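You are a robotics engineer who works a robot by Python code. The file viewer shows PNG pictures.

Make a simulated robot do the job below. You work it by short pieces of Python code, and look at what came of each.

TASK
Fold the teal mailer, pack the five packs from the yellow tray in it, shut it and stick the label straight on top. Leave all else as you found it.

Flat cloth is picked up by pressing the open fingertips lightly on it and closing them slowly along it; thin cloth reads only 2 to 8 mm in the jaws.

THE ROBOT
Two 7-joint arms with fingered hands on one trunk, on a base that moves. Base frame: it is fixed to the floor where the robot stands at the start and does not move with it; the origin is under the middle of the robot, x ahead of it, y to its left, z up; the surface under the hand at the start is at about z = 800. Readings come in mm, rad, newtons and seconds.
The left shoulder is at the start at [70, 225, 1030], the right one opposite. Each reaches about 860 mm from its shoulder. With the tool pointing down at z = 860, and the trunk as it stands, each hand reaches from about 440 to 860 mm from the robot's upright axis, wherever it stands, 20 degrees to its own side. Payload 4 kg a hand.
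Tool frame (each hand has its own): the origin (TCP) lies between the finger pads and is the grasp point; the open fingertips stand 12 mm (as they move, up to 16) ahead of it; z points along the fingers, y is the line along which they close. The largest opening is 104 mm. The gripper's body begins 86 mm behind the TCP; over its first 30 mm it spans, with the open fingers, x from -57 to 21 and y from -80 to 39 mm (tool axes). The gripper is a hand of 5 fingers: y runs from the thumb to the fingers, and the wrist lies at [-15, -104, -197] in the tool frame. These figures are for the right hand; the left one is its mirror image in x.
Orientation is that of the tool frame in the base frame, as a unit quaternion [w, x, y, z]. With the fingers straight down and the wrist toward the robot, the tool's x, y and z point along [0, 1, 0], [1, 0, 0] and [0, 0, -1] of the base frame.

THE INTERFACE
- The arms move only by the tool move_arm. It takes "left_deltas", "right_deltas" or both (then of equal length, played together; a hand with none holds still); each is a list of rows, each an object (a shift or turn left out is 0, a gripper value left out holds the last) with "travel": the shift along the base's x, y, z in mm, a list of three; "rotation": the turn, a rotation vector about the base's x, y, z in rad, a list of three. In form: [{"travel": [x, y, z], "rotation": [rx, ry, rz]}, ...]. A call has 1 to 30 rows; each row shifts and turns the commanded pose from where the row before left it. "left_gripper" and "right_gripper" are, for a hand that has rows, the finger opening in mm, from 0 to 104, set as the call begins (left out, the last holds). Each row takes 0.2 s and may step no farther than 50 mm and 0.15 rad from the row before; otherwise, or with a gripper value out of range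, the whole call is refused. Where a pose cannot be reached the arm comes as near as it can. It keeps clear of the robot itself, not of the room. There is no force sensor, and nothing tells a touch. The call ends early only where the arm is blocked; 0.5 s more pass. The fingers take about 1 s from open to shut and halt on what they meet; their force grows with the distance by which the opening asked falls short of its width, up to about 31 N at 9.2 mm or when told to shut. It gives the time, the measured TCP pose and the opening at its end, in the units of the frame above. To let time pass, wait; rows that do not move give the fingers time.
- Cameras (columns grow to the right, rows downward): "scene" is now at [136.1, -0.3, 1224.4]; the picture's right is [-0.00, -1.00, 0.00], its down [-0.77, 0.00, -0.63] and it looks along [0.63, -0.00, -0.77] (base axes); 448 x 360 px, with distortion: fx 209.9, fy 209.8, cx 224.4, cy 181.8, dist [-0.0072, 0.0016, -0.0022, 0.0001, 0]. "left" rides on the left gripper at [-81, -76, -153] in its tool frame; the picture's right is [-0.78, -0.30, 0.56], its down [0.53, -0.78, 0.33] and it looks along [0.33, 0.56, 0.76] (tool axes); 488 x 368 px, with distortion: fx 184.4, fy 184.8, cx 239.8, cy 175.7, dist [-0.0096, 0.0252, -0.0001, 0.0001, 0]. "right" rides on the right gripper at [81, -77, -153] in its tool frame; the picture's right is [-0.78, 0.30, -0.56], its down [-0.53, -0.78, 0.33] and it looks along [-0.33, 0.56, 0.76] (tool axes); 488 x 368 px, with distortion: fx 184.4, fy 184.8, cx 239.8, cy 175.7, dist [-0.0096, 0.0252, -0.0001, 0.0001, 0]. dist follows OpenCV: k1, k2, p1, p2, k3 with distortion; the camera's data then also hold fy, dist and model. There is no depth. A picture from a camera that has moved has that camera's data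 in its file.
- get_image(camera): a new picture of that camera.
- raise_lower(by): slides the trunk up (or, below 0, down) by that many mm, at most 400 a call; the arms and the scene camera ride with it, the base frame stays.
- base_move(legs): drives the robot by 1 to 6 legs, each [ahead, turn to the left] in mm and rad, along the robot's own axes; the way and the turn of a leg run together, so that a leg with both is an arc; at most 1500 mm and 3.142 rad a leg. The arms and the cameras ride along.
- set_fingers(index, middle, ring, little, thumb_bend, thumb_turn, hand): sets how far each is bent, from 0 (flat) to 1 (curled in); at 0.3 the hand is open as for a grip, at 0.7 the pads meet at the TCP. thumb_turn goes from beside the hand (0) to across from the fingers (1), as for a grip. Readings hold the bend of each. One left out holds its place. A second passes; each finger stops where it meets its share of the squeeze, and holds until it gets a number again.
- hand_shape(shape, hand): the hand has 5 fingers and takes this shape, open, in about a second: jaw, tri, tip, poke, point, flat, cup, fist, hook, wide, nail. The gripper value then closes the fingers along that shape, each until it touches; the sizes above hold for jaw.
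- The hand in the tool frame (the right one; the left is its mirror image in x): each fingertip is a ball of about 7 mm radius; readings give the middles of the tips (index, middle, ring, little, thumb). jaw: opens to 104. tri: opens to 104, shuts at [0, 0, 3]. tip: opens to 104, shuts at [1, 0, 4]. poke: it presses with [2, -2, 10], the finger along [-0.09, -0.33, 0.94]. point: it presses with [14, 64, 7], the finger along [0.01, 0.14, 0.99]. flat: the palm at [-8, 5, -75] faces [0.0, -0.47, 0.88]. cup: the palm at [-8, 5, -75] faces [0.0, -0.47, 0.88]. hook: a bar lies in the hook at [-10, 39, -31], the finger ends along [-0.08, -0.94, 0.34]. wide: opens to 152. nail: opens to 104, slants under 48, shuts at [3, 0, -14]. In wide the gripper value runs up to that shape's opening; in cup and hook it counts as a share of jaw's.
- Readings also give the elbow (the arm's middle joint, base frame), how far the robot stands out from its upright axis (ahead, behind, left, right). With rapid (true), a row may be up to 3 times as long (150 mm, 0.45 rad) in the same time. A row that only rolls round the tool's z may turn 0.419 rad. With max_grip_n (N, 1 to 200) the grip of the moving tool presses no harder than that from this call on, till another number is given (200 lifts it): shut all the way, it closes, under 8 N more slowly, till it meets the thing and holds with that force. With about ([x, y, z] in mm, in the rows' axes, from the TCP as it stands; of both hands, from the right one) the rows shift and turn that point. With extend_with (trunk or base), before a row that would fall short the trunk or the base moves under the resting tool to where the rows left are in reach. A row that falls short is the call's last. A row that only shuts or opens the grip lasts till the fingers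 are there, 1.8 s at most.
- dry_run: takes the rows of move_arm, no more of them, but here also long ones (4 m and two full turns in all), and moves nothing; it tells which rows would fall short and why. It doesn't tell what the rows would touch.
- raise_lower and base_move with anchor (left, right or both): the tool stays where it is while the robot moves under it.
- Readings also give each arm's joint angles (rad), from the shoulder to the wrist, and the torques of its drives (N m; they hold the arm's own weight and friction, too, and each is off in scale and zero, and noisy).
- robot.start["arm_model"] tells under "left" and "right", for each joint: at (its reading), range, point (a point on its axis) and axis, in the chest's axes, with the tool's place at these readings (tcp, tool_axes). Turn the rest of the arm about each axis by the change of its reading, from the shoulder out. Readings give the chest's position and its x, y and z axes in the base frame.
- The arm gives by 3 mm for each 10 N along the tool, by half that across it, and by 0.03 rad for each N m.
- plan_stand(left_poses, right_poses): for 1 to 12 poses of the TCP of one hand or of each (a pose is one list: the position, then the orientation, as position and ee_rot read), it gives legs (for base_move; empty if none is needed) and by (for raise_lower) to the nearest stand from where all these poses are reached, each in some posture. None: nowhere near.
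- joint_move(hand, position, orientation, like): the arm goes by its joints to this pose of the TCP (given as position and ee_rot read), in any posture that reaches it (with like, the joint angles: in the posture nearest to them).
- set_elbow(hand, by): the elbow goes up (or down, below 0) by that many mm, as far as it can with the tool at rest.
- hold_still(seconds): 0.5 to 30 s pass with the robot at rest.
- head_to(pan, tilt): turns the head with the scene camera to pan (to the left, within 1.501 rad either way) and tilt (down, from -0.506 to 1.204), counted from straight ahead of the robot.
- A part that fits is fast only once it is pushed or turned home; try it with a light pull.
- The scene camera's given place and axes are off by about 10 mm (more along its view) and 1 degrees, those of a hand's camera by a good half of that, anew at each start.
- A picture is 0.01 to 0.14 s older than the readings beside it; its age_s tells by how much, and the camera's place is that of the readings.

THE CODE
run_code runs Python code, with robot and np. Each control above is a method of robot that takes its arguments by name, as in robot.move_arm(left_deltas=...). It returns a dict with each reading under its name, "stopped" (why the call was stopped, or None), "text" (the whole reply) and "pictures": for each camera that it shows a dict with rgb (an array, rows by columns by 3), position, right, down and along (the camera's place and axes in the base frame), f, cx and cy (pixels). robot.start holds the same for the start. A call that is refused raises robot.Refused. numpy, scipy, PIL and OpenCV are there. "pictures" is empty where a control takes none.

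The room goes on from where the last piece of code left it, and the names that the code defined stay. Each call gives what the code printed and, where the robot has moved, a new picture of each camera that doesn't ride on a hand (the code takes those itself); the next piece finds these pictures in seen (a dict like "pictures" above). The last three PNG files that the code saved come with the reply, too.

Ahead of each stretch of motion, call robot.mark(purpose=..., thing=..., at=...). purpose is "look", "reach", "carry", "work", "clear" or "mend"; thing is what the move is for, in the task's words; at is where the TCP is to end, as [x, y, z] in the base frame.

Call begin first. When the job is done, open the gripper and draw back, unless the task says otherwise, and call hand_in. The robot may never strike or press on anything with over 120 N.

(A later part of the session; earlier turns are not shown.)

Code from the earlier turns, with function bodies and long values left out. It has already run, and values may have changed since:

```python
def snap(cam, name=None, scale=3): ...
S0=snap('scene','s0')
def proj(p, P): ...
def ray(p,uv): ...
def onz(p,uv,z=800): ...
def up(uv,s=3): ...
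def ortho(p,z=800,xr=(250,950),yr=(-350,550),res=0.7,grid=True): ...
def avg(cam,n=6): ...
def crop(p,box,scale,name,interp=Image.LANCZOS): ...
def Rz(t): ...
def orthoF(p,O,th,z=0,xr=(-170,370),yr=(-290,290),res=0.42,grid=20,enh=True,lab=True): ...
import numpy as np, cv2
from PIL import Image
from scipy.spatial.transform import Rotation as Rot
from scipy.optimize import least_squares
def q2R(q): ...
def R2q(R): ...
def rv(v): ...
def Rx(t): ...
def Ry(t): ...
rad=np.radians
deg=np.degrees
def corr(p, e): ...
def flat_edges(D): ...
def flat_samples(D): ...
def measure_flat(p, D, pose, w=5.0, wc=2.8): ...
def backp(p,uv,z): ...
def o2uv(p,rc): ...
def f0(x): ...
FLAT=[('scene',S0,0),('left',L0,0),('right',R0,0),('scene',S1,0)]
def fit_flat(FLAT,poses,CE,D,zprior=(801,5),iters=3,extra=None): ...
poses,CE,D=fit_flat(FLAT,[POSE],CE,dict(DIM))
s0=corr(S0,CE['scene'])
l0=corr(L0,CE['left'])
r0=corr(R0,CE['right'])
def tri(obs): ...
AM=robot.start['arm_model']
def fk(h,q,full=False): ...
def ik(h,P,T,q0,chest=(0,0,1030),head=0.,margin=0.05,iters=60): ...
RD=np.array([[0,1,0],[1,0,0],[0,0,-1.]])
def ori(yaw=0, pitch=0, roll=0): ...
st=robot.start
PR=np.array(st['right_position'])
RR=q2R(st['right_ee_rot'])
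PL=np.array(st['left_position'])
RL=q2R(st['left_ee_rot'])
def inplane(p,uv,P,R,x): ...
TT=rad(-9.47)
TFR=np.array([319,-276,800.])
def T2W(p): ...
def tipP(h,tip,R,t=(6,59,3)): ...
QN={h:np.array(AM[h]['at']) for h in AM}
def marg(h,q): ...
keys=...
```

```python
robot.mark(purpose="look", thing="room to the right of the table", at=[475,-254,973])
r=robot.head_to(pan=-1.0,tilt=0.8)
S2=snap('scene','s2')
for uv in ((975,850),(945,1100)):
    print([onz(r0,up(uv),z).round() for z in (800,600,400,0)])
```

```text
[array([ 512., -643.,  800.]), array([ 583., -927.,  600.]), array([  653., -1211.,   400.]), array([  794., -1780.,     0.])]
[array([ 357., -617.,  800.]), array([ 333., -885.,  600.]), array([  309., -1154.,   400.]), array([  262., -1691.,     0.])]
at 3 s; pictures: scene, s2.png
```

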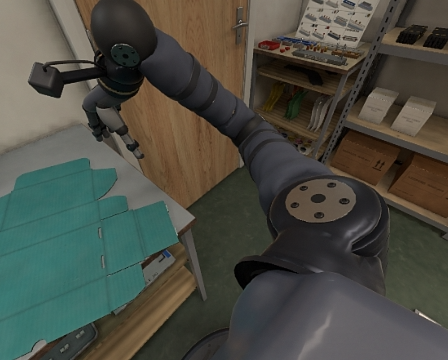

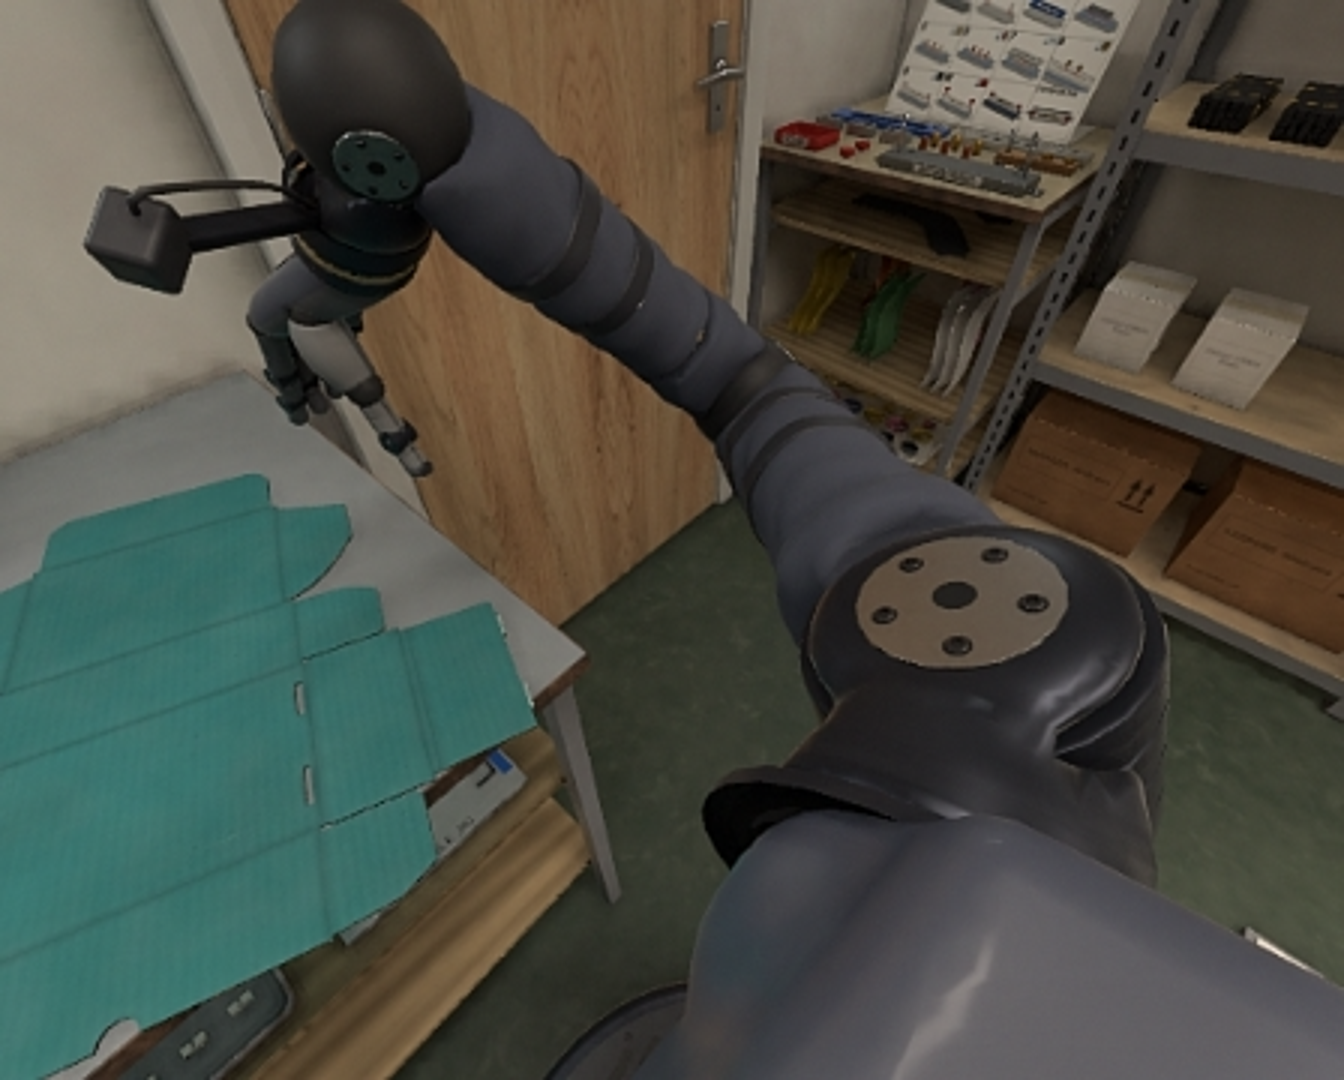

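```python
FLAT.append(('scene',S2,0))
robot.mark(purpose="reach", thing="teal mailer blank (take the working stand)", at=[510,70,1110])
r=robot.head_to(pan=-0.05,tilt=1.0)
r=robot.base_move(legs=[[-50,-0.165]]); print(r['stopped'])
r=robot.raise_lower(by=170); print(r['text'])
S3=avg('scene',3); L3=avg('left',3); R3=avg('right',3)
FLAT+= [('scene',S3,0),('left',L3,0),('right',R3,0)]
poses,CE,D=fit_flat(FLAT,poses,CE,D)
print(poses,deg(poses[0][3]),CE,{k:round(float(v),1) for k,v in D.items()})
def show(p,name,scale=3): Image.fromarray(p['rgb']).resize((p['rgb'].shape[1]*scale,p['rgb'].shape[0]*scale),Image.BICUBIC).save(name+'.png')
show(S3,'s'); show(L3,'l')
```

```text
None
time: 8.9
left_position: [511.7, 66.6, 1109.1]
left_ee_rot: [0.0, 0.763, 0.647, 0.0]
left_gripper_width: 103.3
left_shape: jaw
left_bend: [0.3, 0.3, 0.3, 0.3, 0.3, 0.97]
left_fingertips: [[-5.8, 58.1, 2.7], [11.0, 58.9, 4.4], [28.3, 59.6, 0.7], [43.4, 57.0, -18.9], [-0.3, -59.2, 2.2]]
left_joint angles: [1.14, 0.492, -0.637, 1.967, 0.749, -2.009, 0.826]
left_joint torques: [21.16, 0.8, 6.77, 1.66, -0.57, 0.49, -0.08]
left_elbow: [352.8, 313.4, 1090.2]
right_position: [375.1, -323.5, 1142.3]
right_ee_rot: [0.001, 0.763, 0.647, 0.0]
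right_gripper_width: 103.8
right_shape: jaw
right_bend: [0.3, 0.3, 0.3, 0.3, 0.3, 0.97]
right_fingertips: [[6.1, 57.7, 3.5], [-10.3, 59.8, 4.1], [-27.3, 59.3, -0.1], [-43.3, 56.8, -18.4], [-0.1, -58.7, 2.2]]
right_joint angles: [1.127, 0.853, -0.468, 2.176, 1.096, -2.011, 0.836]
right_joint torques: [14.53, 2.7, 3.08, -0.91, -0.13, 0.29, -0.05]
right_elbow: [151.7, -504.9, 1122.0]
trunk travel left (down, up): [-695.0, 245.0]
robot x, y, heading: [-49.2, 5.6, -0.161]
stands out: [619.0, 270.0, 447.0, 548.0]
chest position: [-47.9, 3.7, 1200.6]
chest axes: [[0.9865, -0.1639, -0.0005], [0.1639, 0.9865, 0.0001], [0.0005, -0.0002, 1.0]]
head pan, tilt: [-0.051, 0.998]
n [238, 134, 164, 141, 157, 236, 213, 165] cost 36.7 sd z,x,y [1.02 0.98 0.52]
[array([499.447, -14.853, 803.061,  -0.543])] -31.1397939060928 {'scene': array([-1.862,  2.198, -2.119, -0.013,  0.   ,  0.009]), 'left': array([ 3.462, -0.681, -0.072, -0.008, -0.017,  0.004]), 'right': array([ 3.211,  2.898, -2.343,  0.004, -0.003, -0.002])} {'hx': 71.4, 'hy': 112.5, 'wy': 109.6, 'Hf': 73.3, 'Hb': 72.9, 'ear': 67.6, 'Ho': 73.3, 'st': 7.0, 'Hi': 70.9, 'ly': 101.7, 'LL': 139.3, 'wing': 64.3, 'tuck': 67.4, 'ty': 97.7, 'ix0': 69.3, 'ix1': 66.2, 'sy': 105.5}
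at 9 s; pictures: scene, s.png, l.png
```

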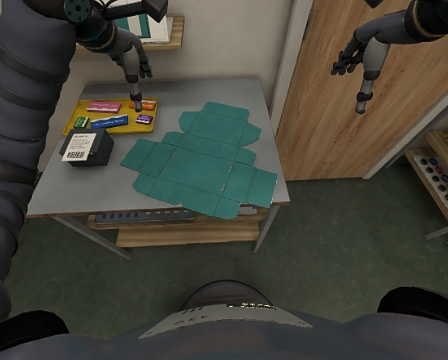

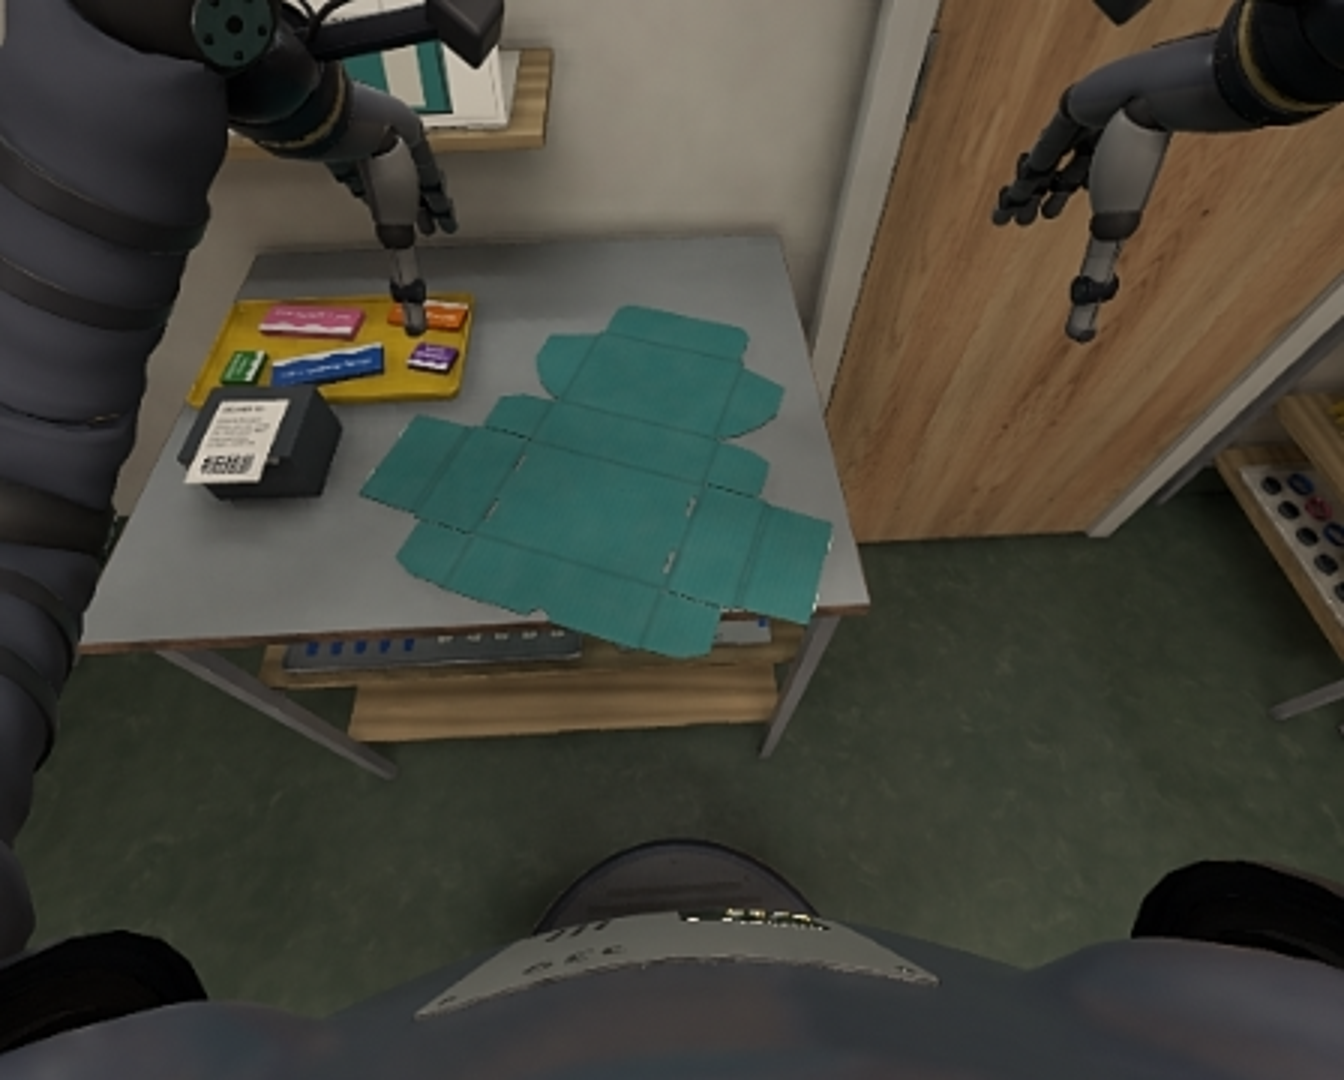

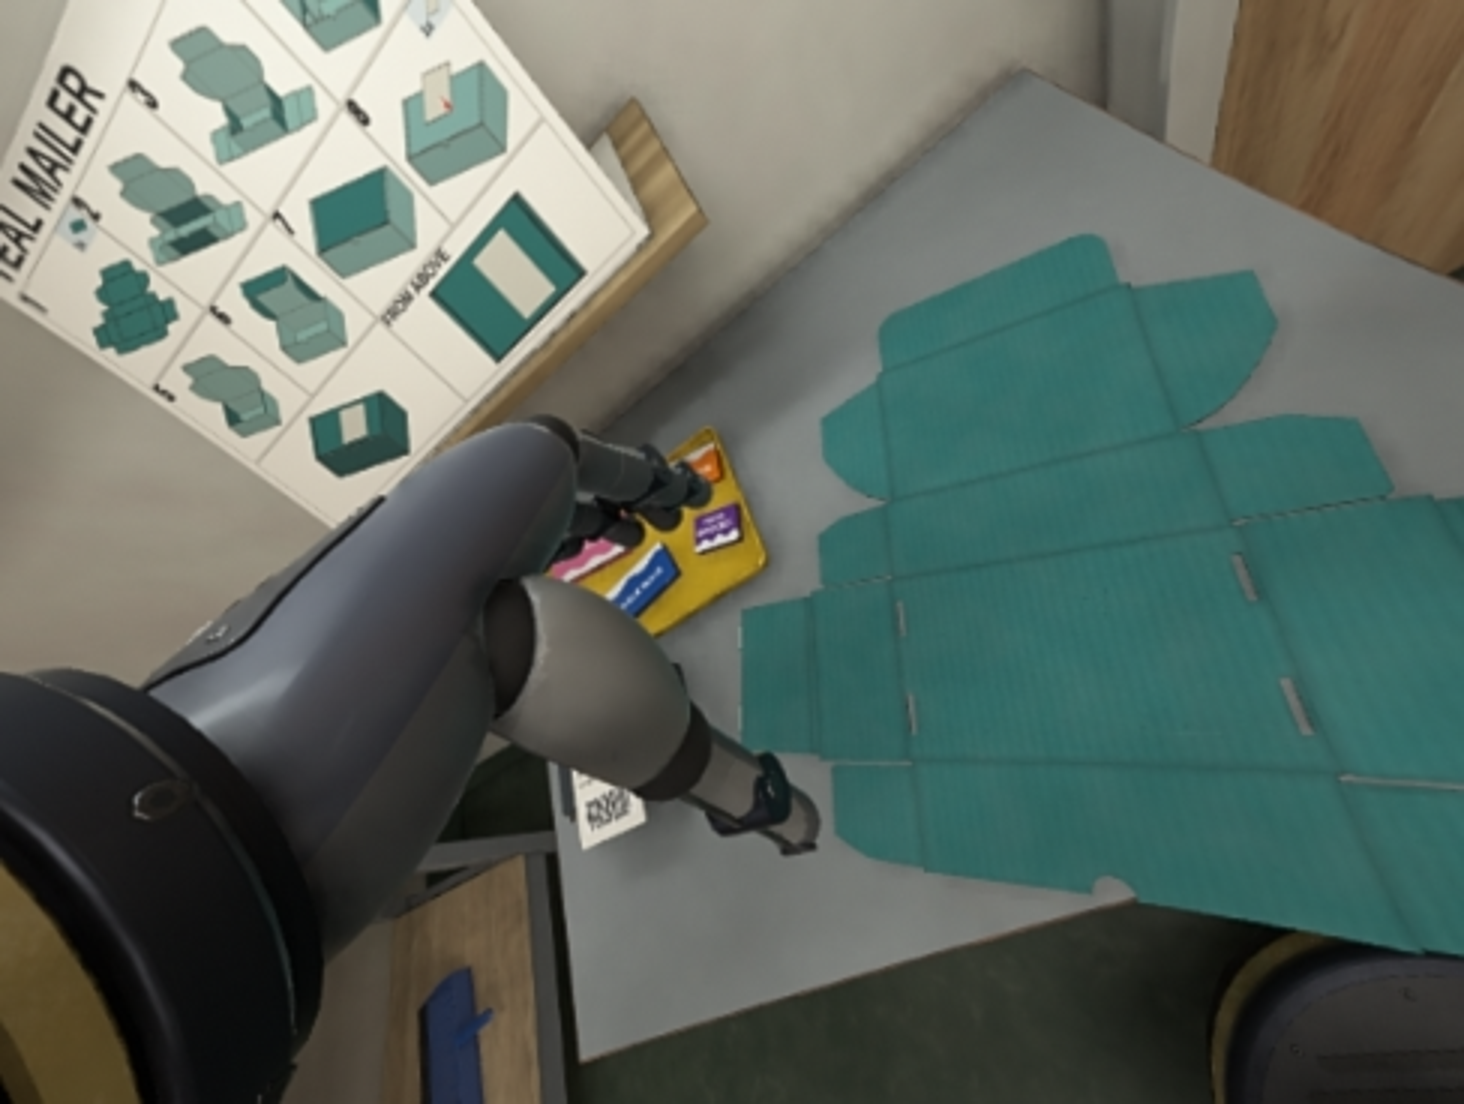

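```python
lib3=r'''
from scipy.spatial.transform import Slerp
HANDS=('left','right')
def sync(r,hs=HANDS):
    for h in hs: CMD[h]=(np.array(r[h+'_position'],float),q2R(r[h+'_ee_rot']))
def L2W(p,B=None):
    B=BOX if B is None else B; return B[:3]+Rz(B[3])@np.array(p,float)
def W2L(p,B=None):
    B=BOX if B is None else B; return (np.array(p,float)-B[:3])@Rz(B[3])
def K(P,R,v=30,B=None):
    B=BOX if B is None else B; return (L2W(P,B),Rz(B[3])@R,v)
def KT(h,tip,R,v=30,t=(6,59,3),B=None): return K(tipP(h,tip,R,t),R,v,B)
def plan(h,keys,w=0.12,sm=2.0,start=None,n=None):
    P0,R0=CMD[h] if start is None else start
    Ps=[P0];Rs=[R0];ts=[0.]
    for P,R,v in keys:
        dt=max(np.linalg.norm(P-Ps[-1])/v,Rot.from_matrix(R@Rs[-1].T).magnitude()/w,1e-3)
        Ps.append(np.array(P,float));Rs.append(R);ts.append(ts[-1]+dt)
    ts=np.array(ts); N=int(np.ceil(ts[-1]+sm-0.2)) if n is None else n; N=max(N,int(np.ceil(sm))+1); ts*= (N-sm)/ts[-1]
    Ps=np.array(Ps); sl=Slerp(ts,Rot.from_matrix(np.array(Rs))); out=[]
    for i in range(1,N+1):
        tt=np.clip(np.linspace(i-sm,i,9),0,ts[-1])
        out.append((np.array([np.interp(tt,ts,Ps[:,k]).mean() for k in range(3)]),sl(tt).mean().as_matrix()))
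    return out
def rows(h,path,start=None):
    P0,R0=CMD[h] if start is None else start; out=[]
    for P,R in path:
        out.append({'travel':[float(x) for x in P-P0],'rotation':[float(x) for x in Rot.from_matrix(R@R0.T).as_rotvec()]}); P0,R0=P,R
    return out
def delay(h,path,n): return [CMD[h]]*n+list(path)
def padded(left,right):
    n=max(len(left or []),len(right or [])); d={}
    for h,p in (('left',left),('right',right)):
        if p: d[h]=list(p)+[p[-1]]*(n-len(p))
    return d,n
def dry(left=None,right=None):
    d,n=padded(left,right); st=int(np.ceil(n/30)); idx=list(range(n-1,-1,-st))[::-1]
    r=robot.dry_run(**{h+'_deltas':rows(h,[p[i] for i in idx]) for h,p in d.items()}); print('dry',n,'rows:',r['text'][:600]); return r
def ypr(R):
    e=Rot.from_matrix(R@RD.T).as_euler('ZXY'); return np.array([deg(e[0]),-deg(e[2]),deg(e[1])]).round(1)
def meas(h): return np.array(LAST[h+'_position']),q2R(LAST[h+'_ee_rot'])
def tips(h):
    P,R=meas(h); return W2L(np.array(LAST[h+'_fingertips'])@R.T+P)
def rep(hs=HANDS):
    print('t',LAST['time'],'stopped:',LAST['stopped'])
    for h in hs:
        P,R=meas(h); print(' ',h,'at',W2L(P).round(1),'ypr',ypr(Rz(-BOX[3])@R),'err',((P-CMD[h][0])@Rz(BOX[3])).round(1),'rot',(Rot.from_matrix(R@CMD[h][1].T).as_rotvec()@Rz(BOX[3])).round(3),'w',LAST[h+'_gripper_width'])
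        print('    q',LAST[h+'_joint angles'],'tq',LAST[h+'_joint torques'],'elbow',W2L(LAST[h+'_elbow']).round())
def run(left=None,right=None,lg=None,rg=None,quiet=False,**kw):
    global LAST
    d,n=padded(left,right); nch=int(np.ceil(n/30)); sz=int(np.ceil(n/nch))
    for i in range(0,n,sz):
        a={h+'_deltas':rows(h,p[i:i+sz]) for h,p in d.items()}
        if i==0:
            if lg is not None: a['left_gripper']=lg
            if rg is not None: a['right_gripper']=rg
        LAST=robot.move_arm(**a,**kw)
        for h,p in d.items(): CMD[h]=p[i:i+sz][-1]
        if LAST['stopped']:
            print(LAST['text']); rep(); raise RuntimeError('stopped: '+str(LAST['stopped']))
    if not quiet: rep(tuple(d))
    return LAST
def mark(purpose,thing,path): robot.mark(purpose=purpose,thing=thing,at=[float(round(x)) for x in path[-1][0]])
PIC={}
def look(names=('scene','left','right'),n=2,scale=3,save=True):
    for c in names:
        PIC[c+'_raw']=avg(c,n); PIC[c]=corr(PIC[c+'_raw'],CE[c])
        if save: show(PIC[c],c,scale)
'''
open('lib3.py','w').write(lib3); exec(lib3)
CMD={}; LAST=r; sync(r)
ZT=800.5
B0=np.array([poses[0][0],poses[0][1],ZT,poses[0][3]]); BOX=B0.copy()
B1=np.r_[T2W([40,140,0])[:2],ZT,TT]; print(B1)
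pl=plan('left',[K((22,10,70),ori(-90,1),35),K((22,10,22),ori(-90,1),20)])
pr=plan('right',[KT('right',(-130,-120,130),ori(55,45),35,B=B1)],n=len(pl))
dry(pl,pr)
```

```text
[ 381.489 -144.489  800.5     -0.165]
dry 21 rows: right hand would fall short: row 8, 9, 10, 11, 12, 13, 14 (row 8: joint 4 at its end (1 is at the shoulder); short by 17.0 mm and 0.07 rad; another posture of the arm reaches the last pose; with extend_with the robot looks for a place from which the rows are in reach)
left fingertips at the last pose, as now bent (base frame): [[488.0, -64.0, 822.0], [502.0, -74.0, 821.0], [516.0, -83.0, 825.0], [531.0, -88.0, 844.0], [554.0, 33.0, 821.0]]
right fingertips at the last pose, as now bent (base frame): [[234.0, -242.0, 932.0], [247.0, -253.0, 932.0], [257.0, -267.0, 935.0], [257.0, -288.0, 947.0]
at 9 s; pictures: scene
```

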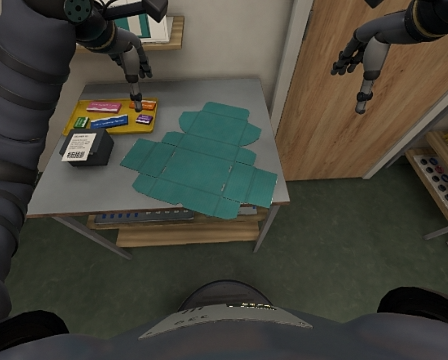

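```python
def dry(left=None,right=None):
    d,n=padded(left,right); st=int(np.ceil(n/30)); idx=list(range(n-1,-1,-st))[::-1]
    r=robot.dry_run(**{h+'_deltas':rows(h,[p[i] for i in idx]) for h,p in d.items()})
    t=[l for l in r['text'].split('\n') if 'fingertips at' not in l]; print('dry',n,'rows:',' | '.join(t)[:700]); return 'fall short' not in r['text']
pr=plan('right',[KT('right',(-50,-200,190),ori(35,20),35,B=B1),KT('right',(-115,-170,110),ori(55,45),35,B=B1)],n=len(pl))
if dry(pl,pr):
    mark("reach","teal mailer blank, base panel",pl)
    run(pl,pr); look()
    FLAT+= [(c,PIC[c+'_raw'],0) for c in ('left','right')]
    poses,CE,D=fit_flat(FLAT,poses,CE,D)
    print(poses,deg(poses[0][3]),CE,{k:round(float(v),1) for k,v in D.items()})
```

```text
dry 21 rows: every row is in reach
t 13.5 stopped: None
  left at [22.2 11.  24.4] ypr [-90.1   0.8   0.1] err [0.2 1.  2.4] rot [ 0.003 -0.002 -0.001] w 103.3
    q [0.956, 0.274, -0.88, 0.981, 1.475, -1.522, -1.475] tq [23.92, 0.59, 6.19, 5.54, 0.52, 0.15, -0.02] elbow [-274.  137.  224.]
  right at [ -83.2 -416.8   71.2] ypr [76.7 45.1 -0. ] err [-0.9 -0.4  0.8] rot [ 0.002 -0.001  0.001] w 103.8
    q [0.393, 1.641, -1.496, 1.988, 0.616, 0.883, 0.197] tq [4.14, 12.59, 2.44, 2.45, 0.37, 0.99, 0.02] elbow [-208. -758.  403.]
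n [237, 134, 164, 141, 156, 237, 213, 164, 85, 39] cost 53.9 sd z,x,y [0.43 0.14 0.16]
[array([499.481, -13.126, 802.699,  -0.543])] -31.094009613371032 {'scene': array([-3.491,  3.41 , -1.888, -0.012,  0.   ,  0.008]), 'left': array([ 1.598, -0.468,  0.572, -0.01 , -0.015,  0.004]), 'right': array([ 2.245,  1.484, -2.897,  0.004, -0.003, -0.004])} {'hx': 71.4, 'hy': 112.6, 'wy': 109.7, 'Hf': 73.4, 'Hb': 73.0, 'ear': 67.6, 'Ho': 73.3, 'st': 7.0, 'Hi': 71.0, 'ly': 101.6, 'LL': 139.3, 'wing': 64.3, 'tuck': 67.4, 'ty': 97.7, 'ix0': 69.3, 'ix1': 66.3, 'sy': 105.5}
at 13 s; pictures: scene, scene.png, left.png, right.png
```

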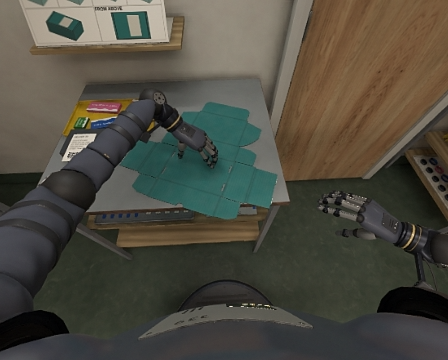

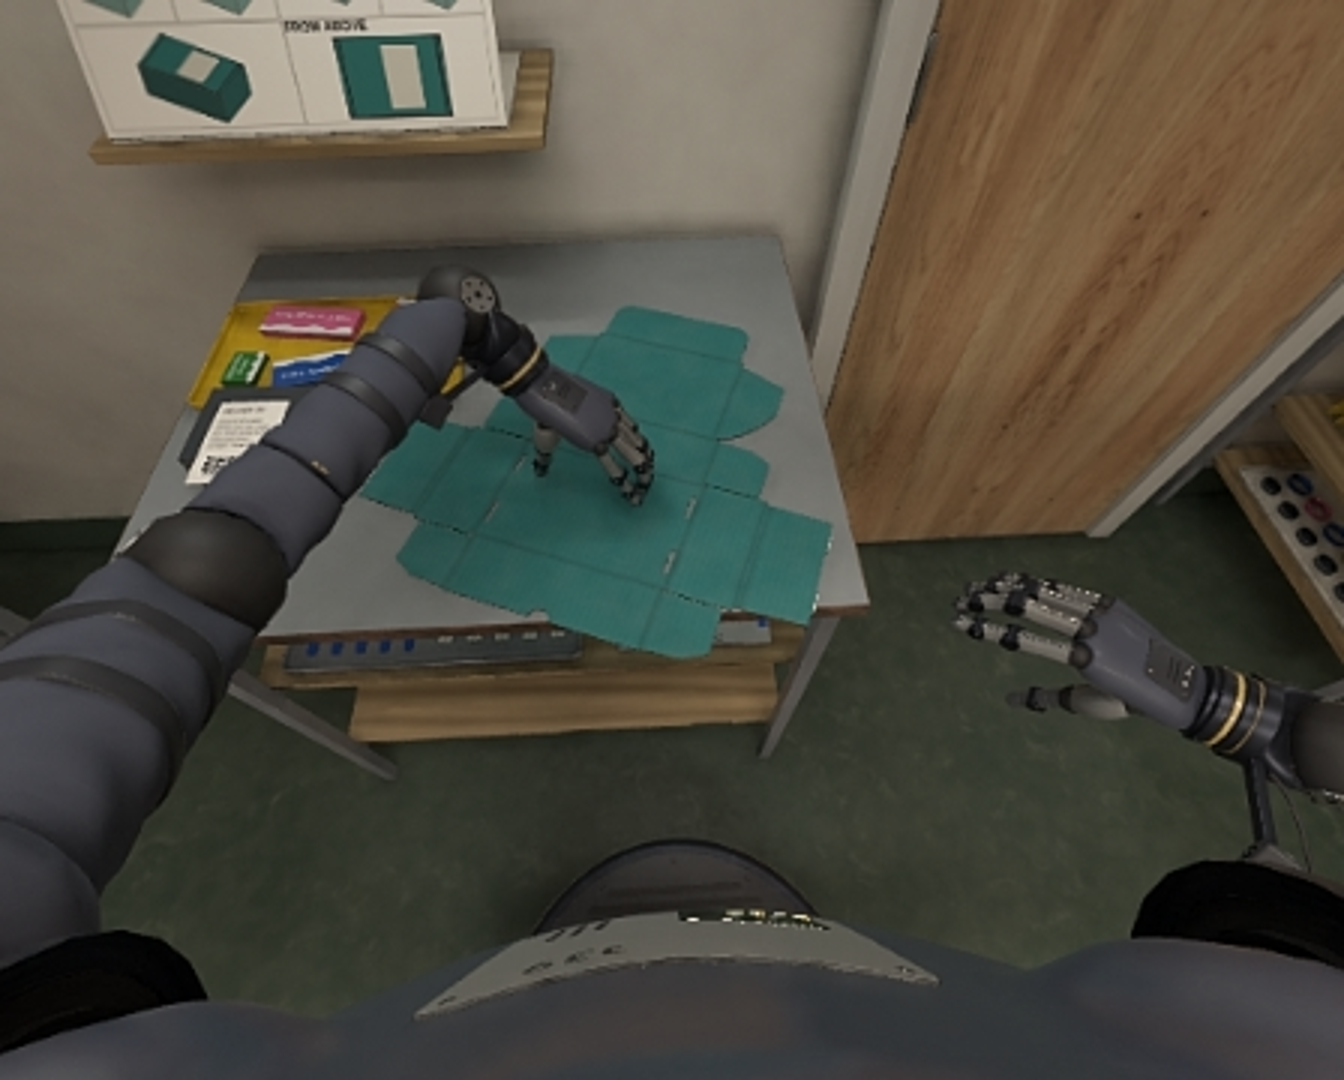

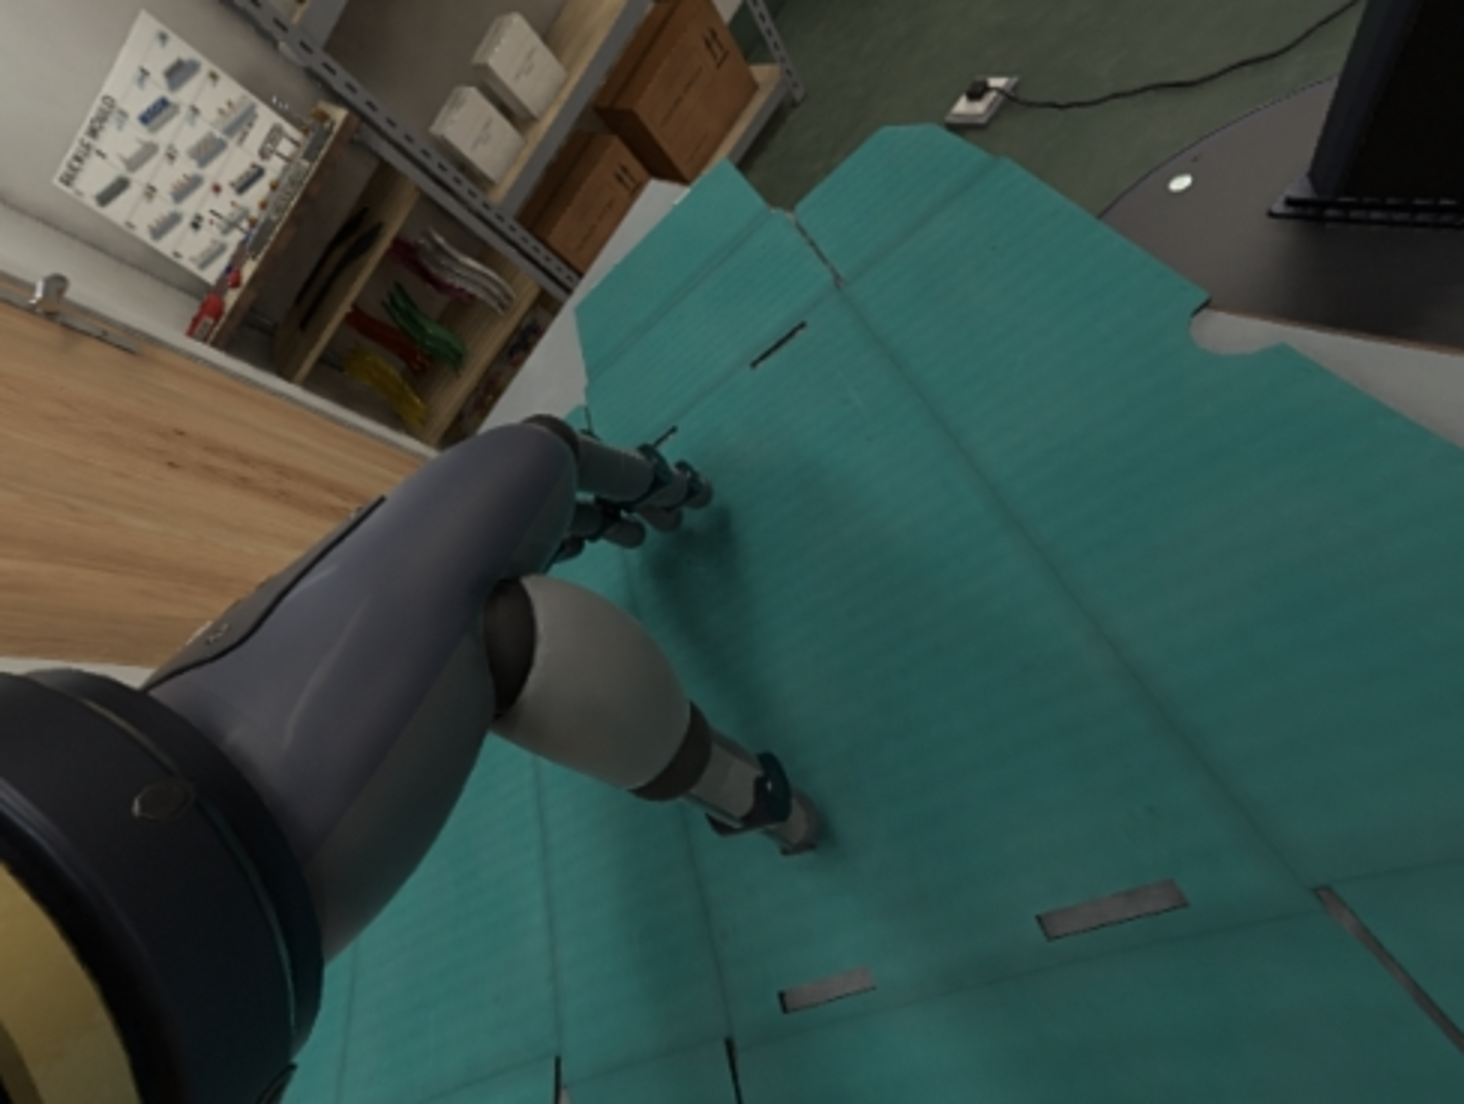

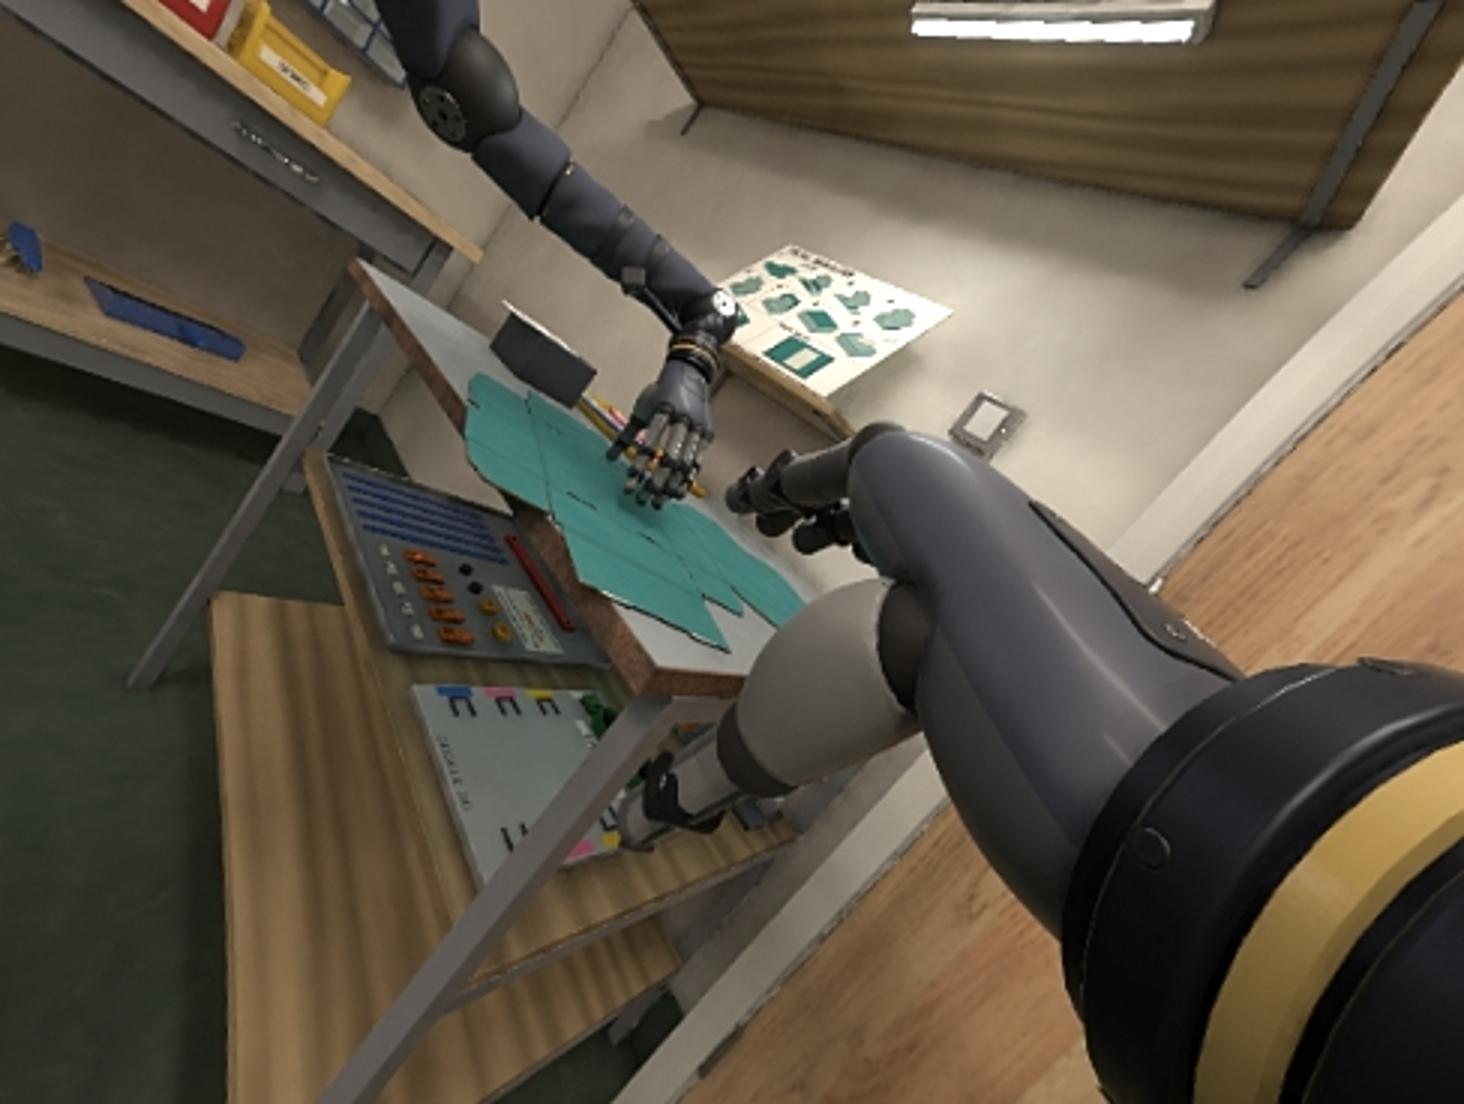

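```python
def nudge_cmd(h,d): CMD[h]=(CMD[h][0]+Rz(BOX[3])@np.array(d,float),CMD[h][1])
nudge_cmd('left',(0.1,0.6,1.8)); nudge_cmd('right',(-0.4,-0.2,0.6))
B0=np.array([poses[0][0],poses[0][1],ZT,poses[0][3]]); BOX=B0.copy()
pl=plan('left',[K((22,10,10),ori(-90,1),6)])
run(pl); print(LAST['left_fingertips'],tips('left'))
```

```text
t 14.6 stopped: None
  left at [23.4  9.2 11.8] ypr [-90.    1.1   0.2] err [ 1.4 -0.8  1.8] rot [-0.002 -0.003 -0.   ] w 103.3
    q [0.944, 0.267, -0.88, 0.955, 1.471, -1.508, -1.503] tq [20.08, -0.63, 4.06, 3.79, 0.03, 0.25, -0.14] elbow [-274.  130.  223.]
[[-5.8, 58.1, 2.7], [11.0, 58.9, 4.4], [28.3, 59.6, 0.7], [43.4, 57.0, -18.9], [-0.3, -59.2, 2.2]] [[ 17.606 -48.898  10.232]
 [ 34.412 -49.734   8.605]
 [ 51.699 -50.363  12.378]
 [ 66.732 -47.377  31.974]
 [ 23.128  68.388   8.427]]
at 15 s; pictures: scene
```

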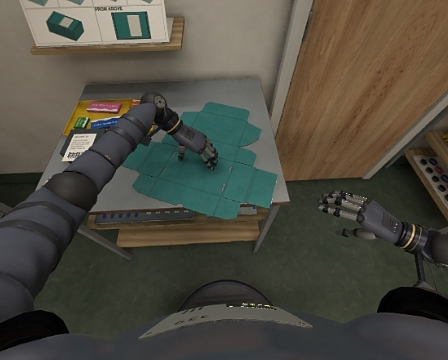

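```python
B1=np.r_[T2W([40,138,0])[:2],ZT,TT]
pl=plan('left',[K((22,10,10),ori(-90,1),13,B=B0+(B1-B0)*u) for u in np.linspace(0.1,1,10)],sm=3)
if dry(pl):
    mark("carry","teal mailer blank to the table's edge",pl)
    BOX=B1.copy(); run(pl); look()
    Image.fromarray(np.hstack([orthoF(PIC[c],[BOX[0],BOX[1],802.7],BOX[3],res=0.8) for c in ('scene','left')])).save('o.png')
```

```text
dry 17 rows: every row is in reach
t 18.5 stopped: None
  left at [21.4  9.  11.1] ypr [-90.2   0.9   0.1] err [-0.6 -1.   1.1] rot [ 0.002 -0.001 -0.003] w 99.4
    q [0.733, 0.222, -0.99, 1.504, 1.114, -1.216, -0.661] tq [17.54, -3.98, 4.85, 5.73, 0.36, 0.38, -0.06] elbow [-155.  358.  165.]
at 18 s; pictures: scene, left.png, right.png, o.png
```

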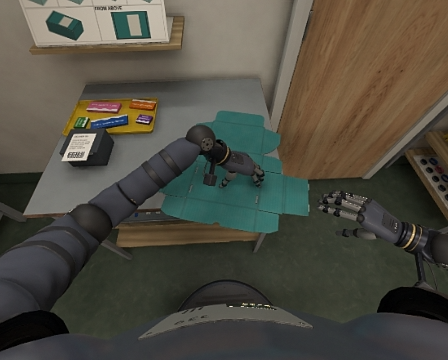

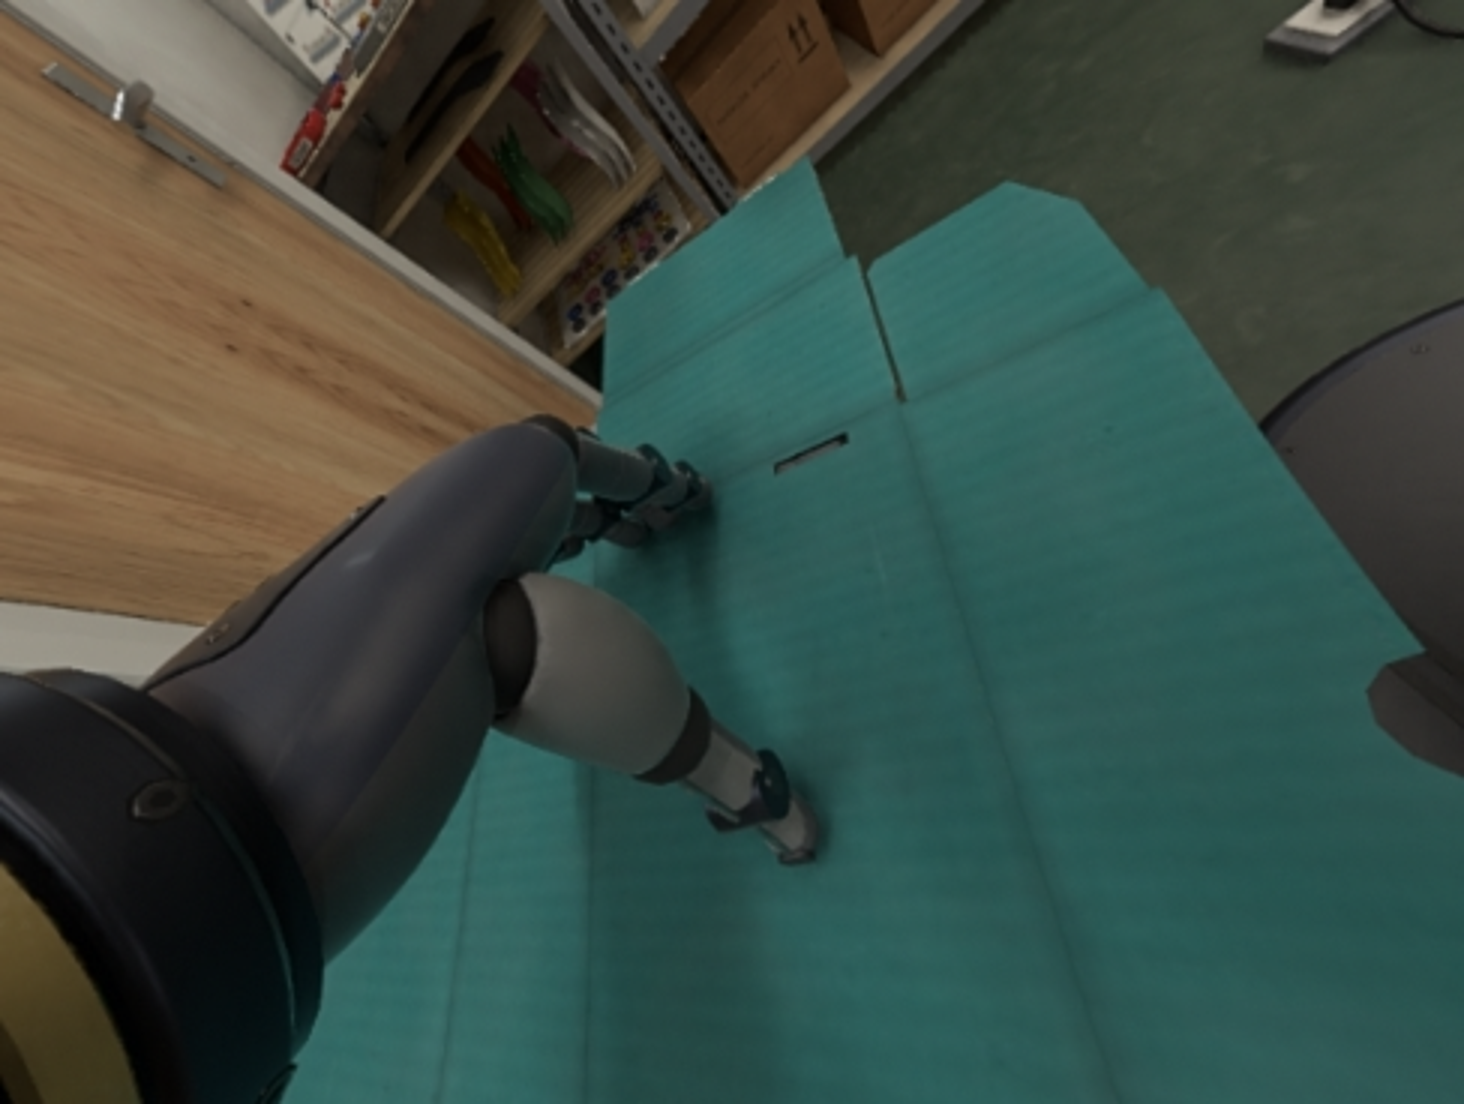

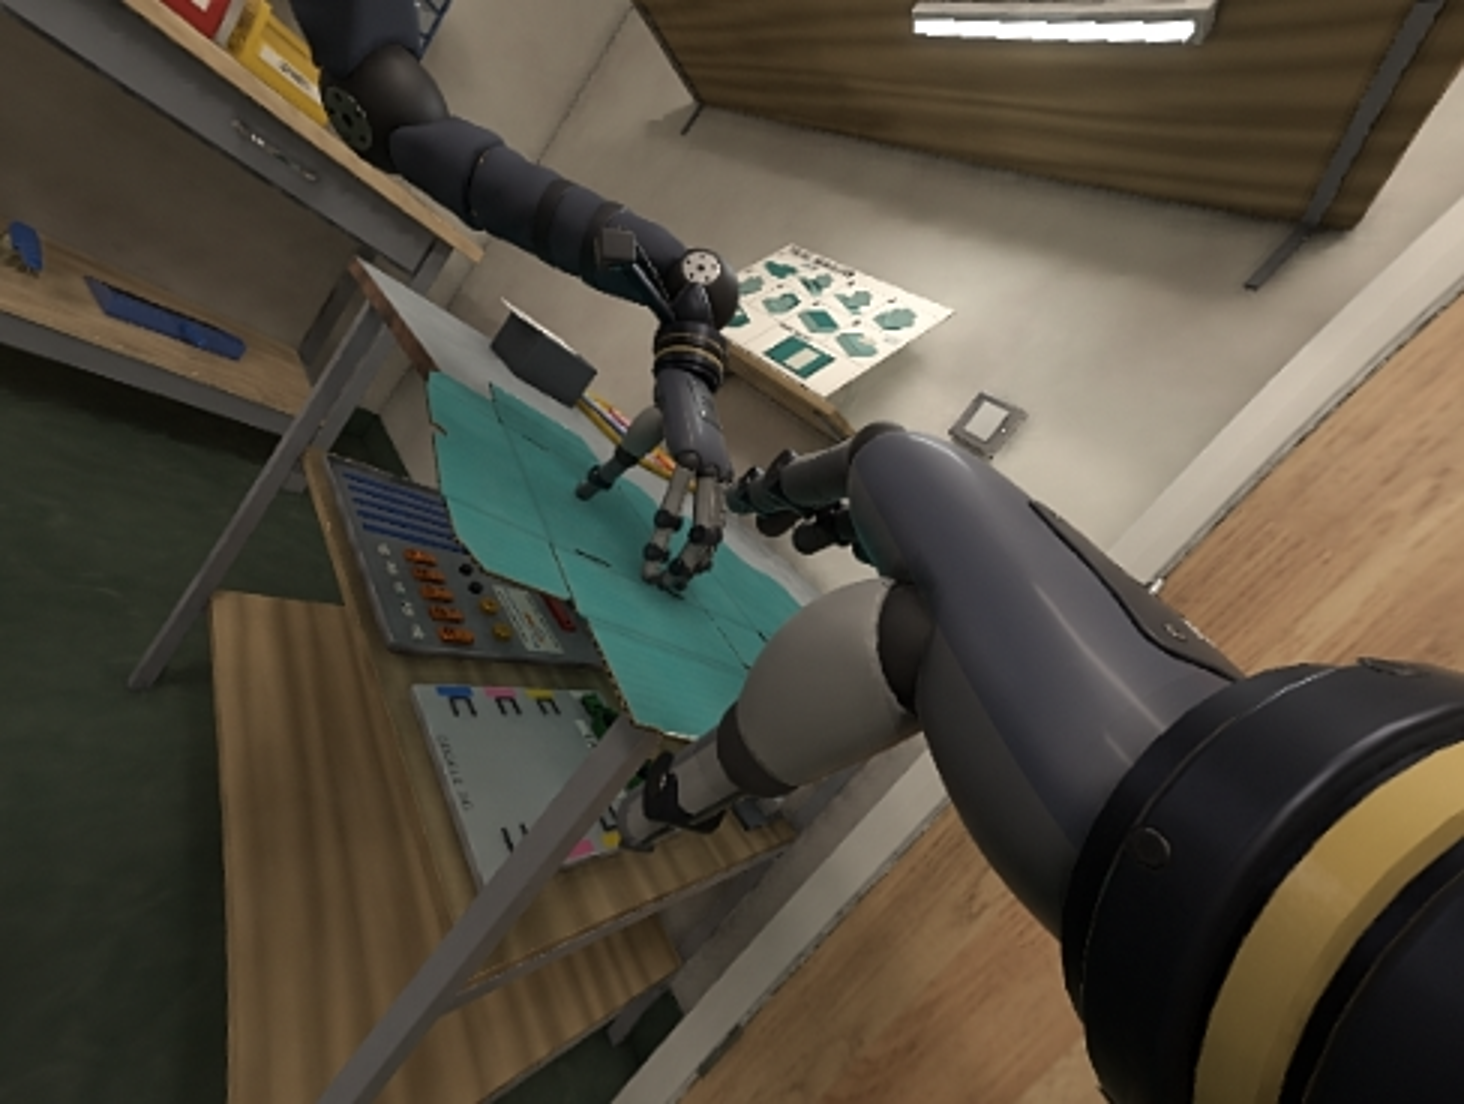

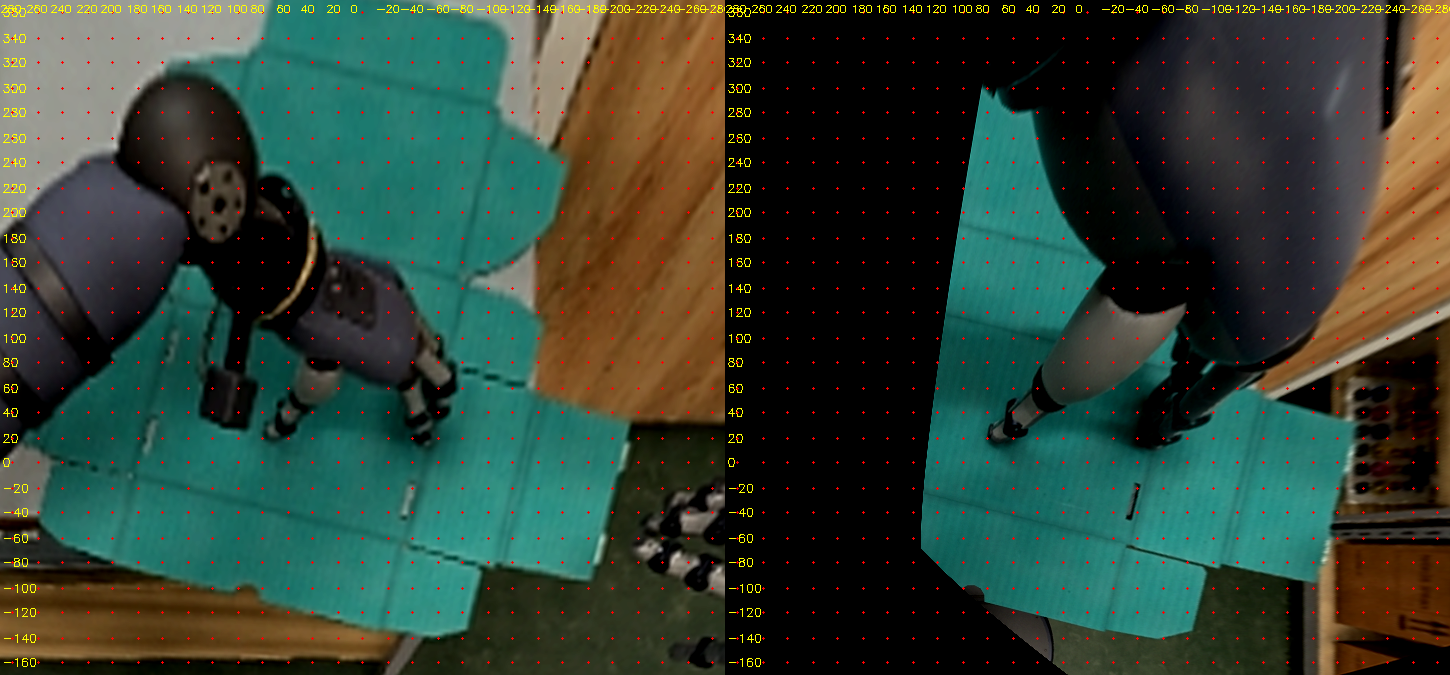

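```python
def fit_pose(pics,pose,iters=4,w=6.):
    pose=np.array(pose,float)
    for it in range(iters):
        M=[measure_flat(p,D,pose,w=w if it<2 else 4,wc=4 if it<2 else 2.8) for p in pics]
        sm=flat_samples(D); A=np.array([q[1] for q in sm]); N=np.array([q[2] for q in sm])
        Ws=[(backp(p,[q[1] for q in m],pose[2]),[q[0] for q in m],p) for p,m in zip(pics,M) if m]
        def f(x):
            return np.concatenate([((((W-np.r_[x[:2],0])@Rz(x[2]))[:,:2]-A[i])*N[i]).sum(1)/(np.linalg.norm(W-p['position'],axis=1)/p['f']) for W,i,p in Ws])
        s=least_squares(f,pose[[0,1,3]],loss='soft_l1',f_scale=0.5,x_scale=[1,1,0.005]); pose[[0,1,3]]=s.x
    print('n',[len(m) for m in M],'rms',np.sqrt(np.mean(s.fun**2)).round(2)); return pose
g=np.r_[L2W((27,56,0))[:2],802.7,BOX[3]-rad(14)]
pz=fit_pose([PIC['scene'],PIC['left']],g,iters=6)
BOX=np.array([pz[0],pz[1],ZT,pz[3]]); print(BOX,deg(BOX[3]),'in table frame',(BOX[:3]-TFR)@Rz(TT),deg(BOX[3]-TT))
print(tips('left'),LAST['left_fingertips'],LAST['left_bend']); print(tips('right')); rep()
def tableline():
    return [W2L(T2W(p)).round() for p in ([0,0,0],[0,400,0],[400,0,0])]
print(tableline())
Image.fromarray(np.hstack([orthoF(PIC[c],[BOX[0],BOX[1],802.7],BOX[3],res=0.8) for c in ('scene','left')])).save('o.png')
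```

```text
n [144, 56] rms 0.28
[421.743 -94.057 800.5    -0.411] -23.565583705814955 in table frame [ 71.407 196.368   0.5  ] -14.095583705814954
[[  10.724 -108.116    9.319]
 [  28.215 -105.943    9.376]
 [  44.173 -101.335   11.389]
 [  58.102  -94.881   30.965]
 [ -11.754    8.725    9.433]] [[-5.8, 58.1, 2.7], [11.7, 60.2, 2.7], [28.3, 59.6, 0.7], [43.4, 57.0, -18.9], [0.5, -60.7, 0.7]] [0.3, 0.3, 0.3, 0.3, 0.07, 0.97]
[[ -86.717 -255.924  110.77 ]
 [ -70.705 -259.957  111.819]
 [ -55.988 -269.094  114.43 ]
 [ -46.237 -288.51   125.613]
 [-110.534 -336.022   29.492]]
t 18.5 stopped: None
  left at [  2.4 -50.3  11.1] ypr [-76.1   0.9   0.1] err [-0.3 -1.1  1.1] rot [ 0.002 -0.001 -0.003] w 99.4
    q [0.733, 0.222, -0.99, 1.504, 1.114, -1.216, -0.661] tq [17.54, -3.98, 4.85, 5.73, 0.36, 0.38, -0.06] elbow [-254.  246.  165.]
  right at [ -96.4 -298.6   72.5] ypr [69.2 44.9  0. ] err [ 0.9 -0.1  1.5] rot [-0.001  0.001  0.002] w 103.8
    q [0.393, 1.644, -1.494, 1.993, 0.618, 0.881, 0.197] tq [3.4, 12.37, 2.02, 2.04, 0.37, 1.09, -0.07] elbow [-269. -622.  403.]
[array([ -21., -208.,   -0.]), array([-119.,  180.,   -0.]), array([ 367., -110.,   -0.])]
at 18 s; pictures: o.png
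```

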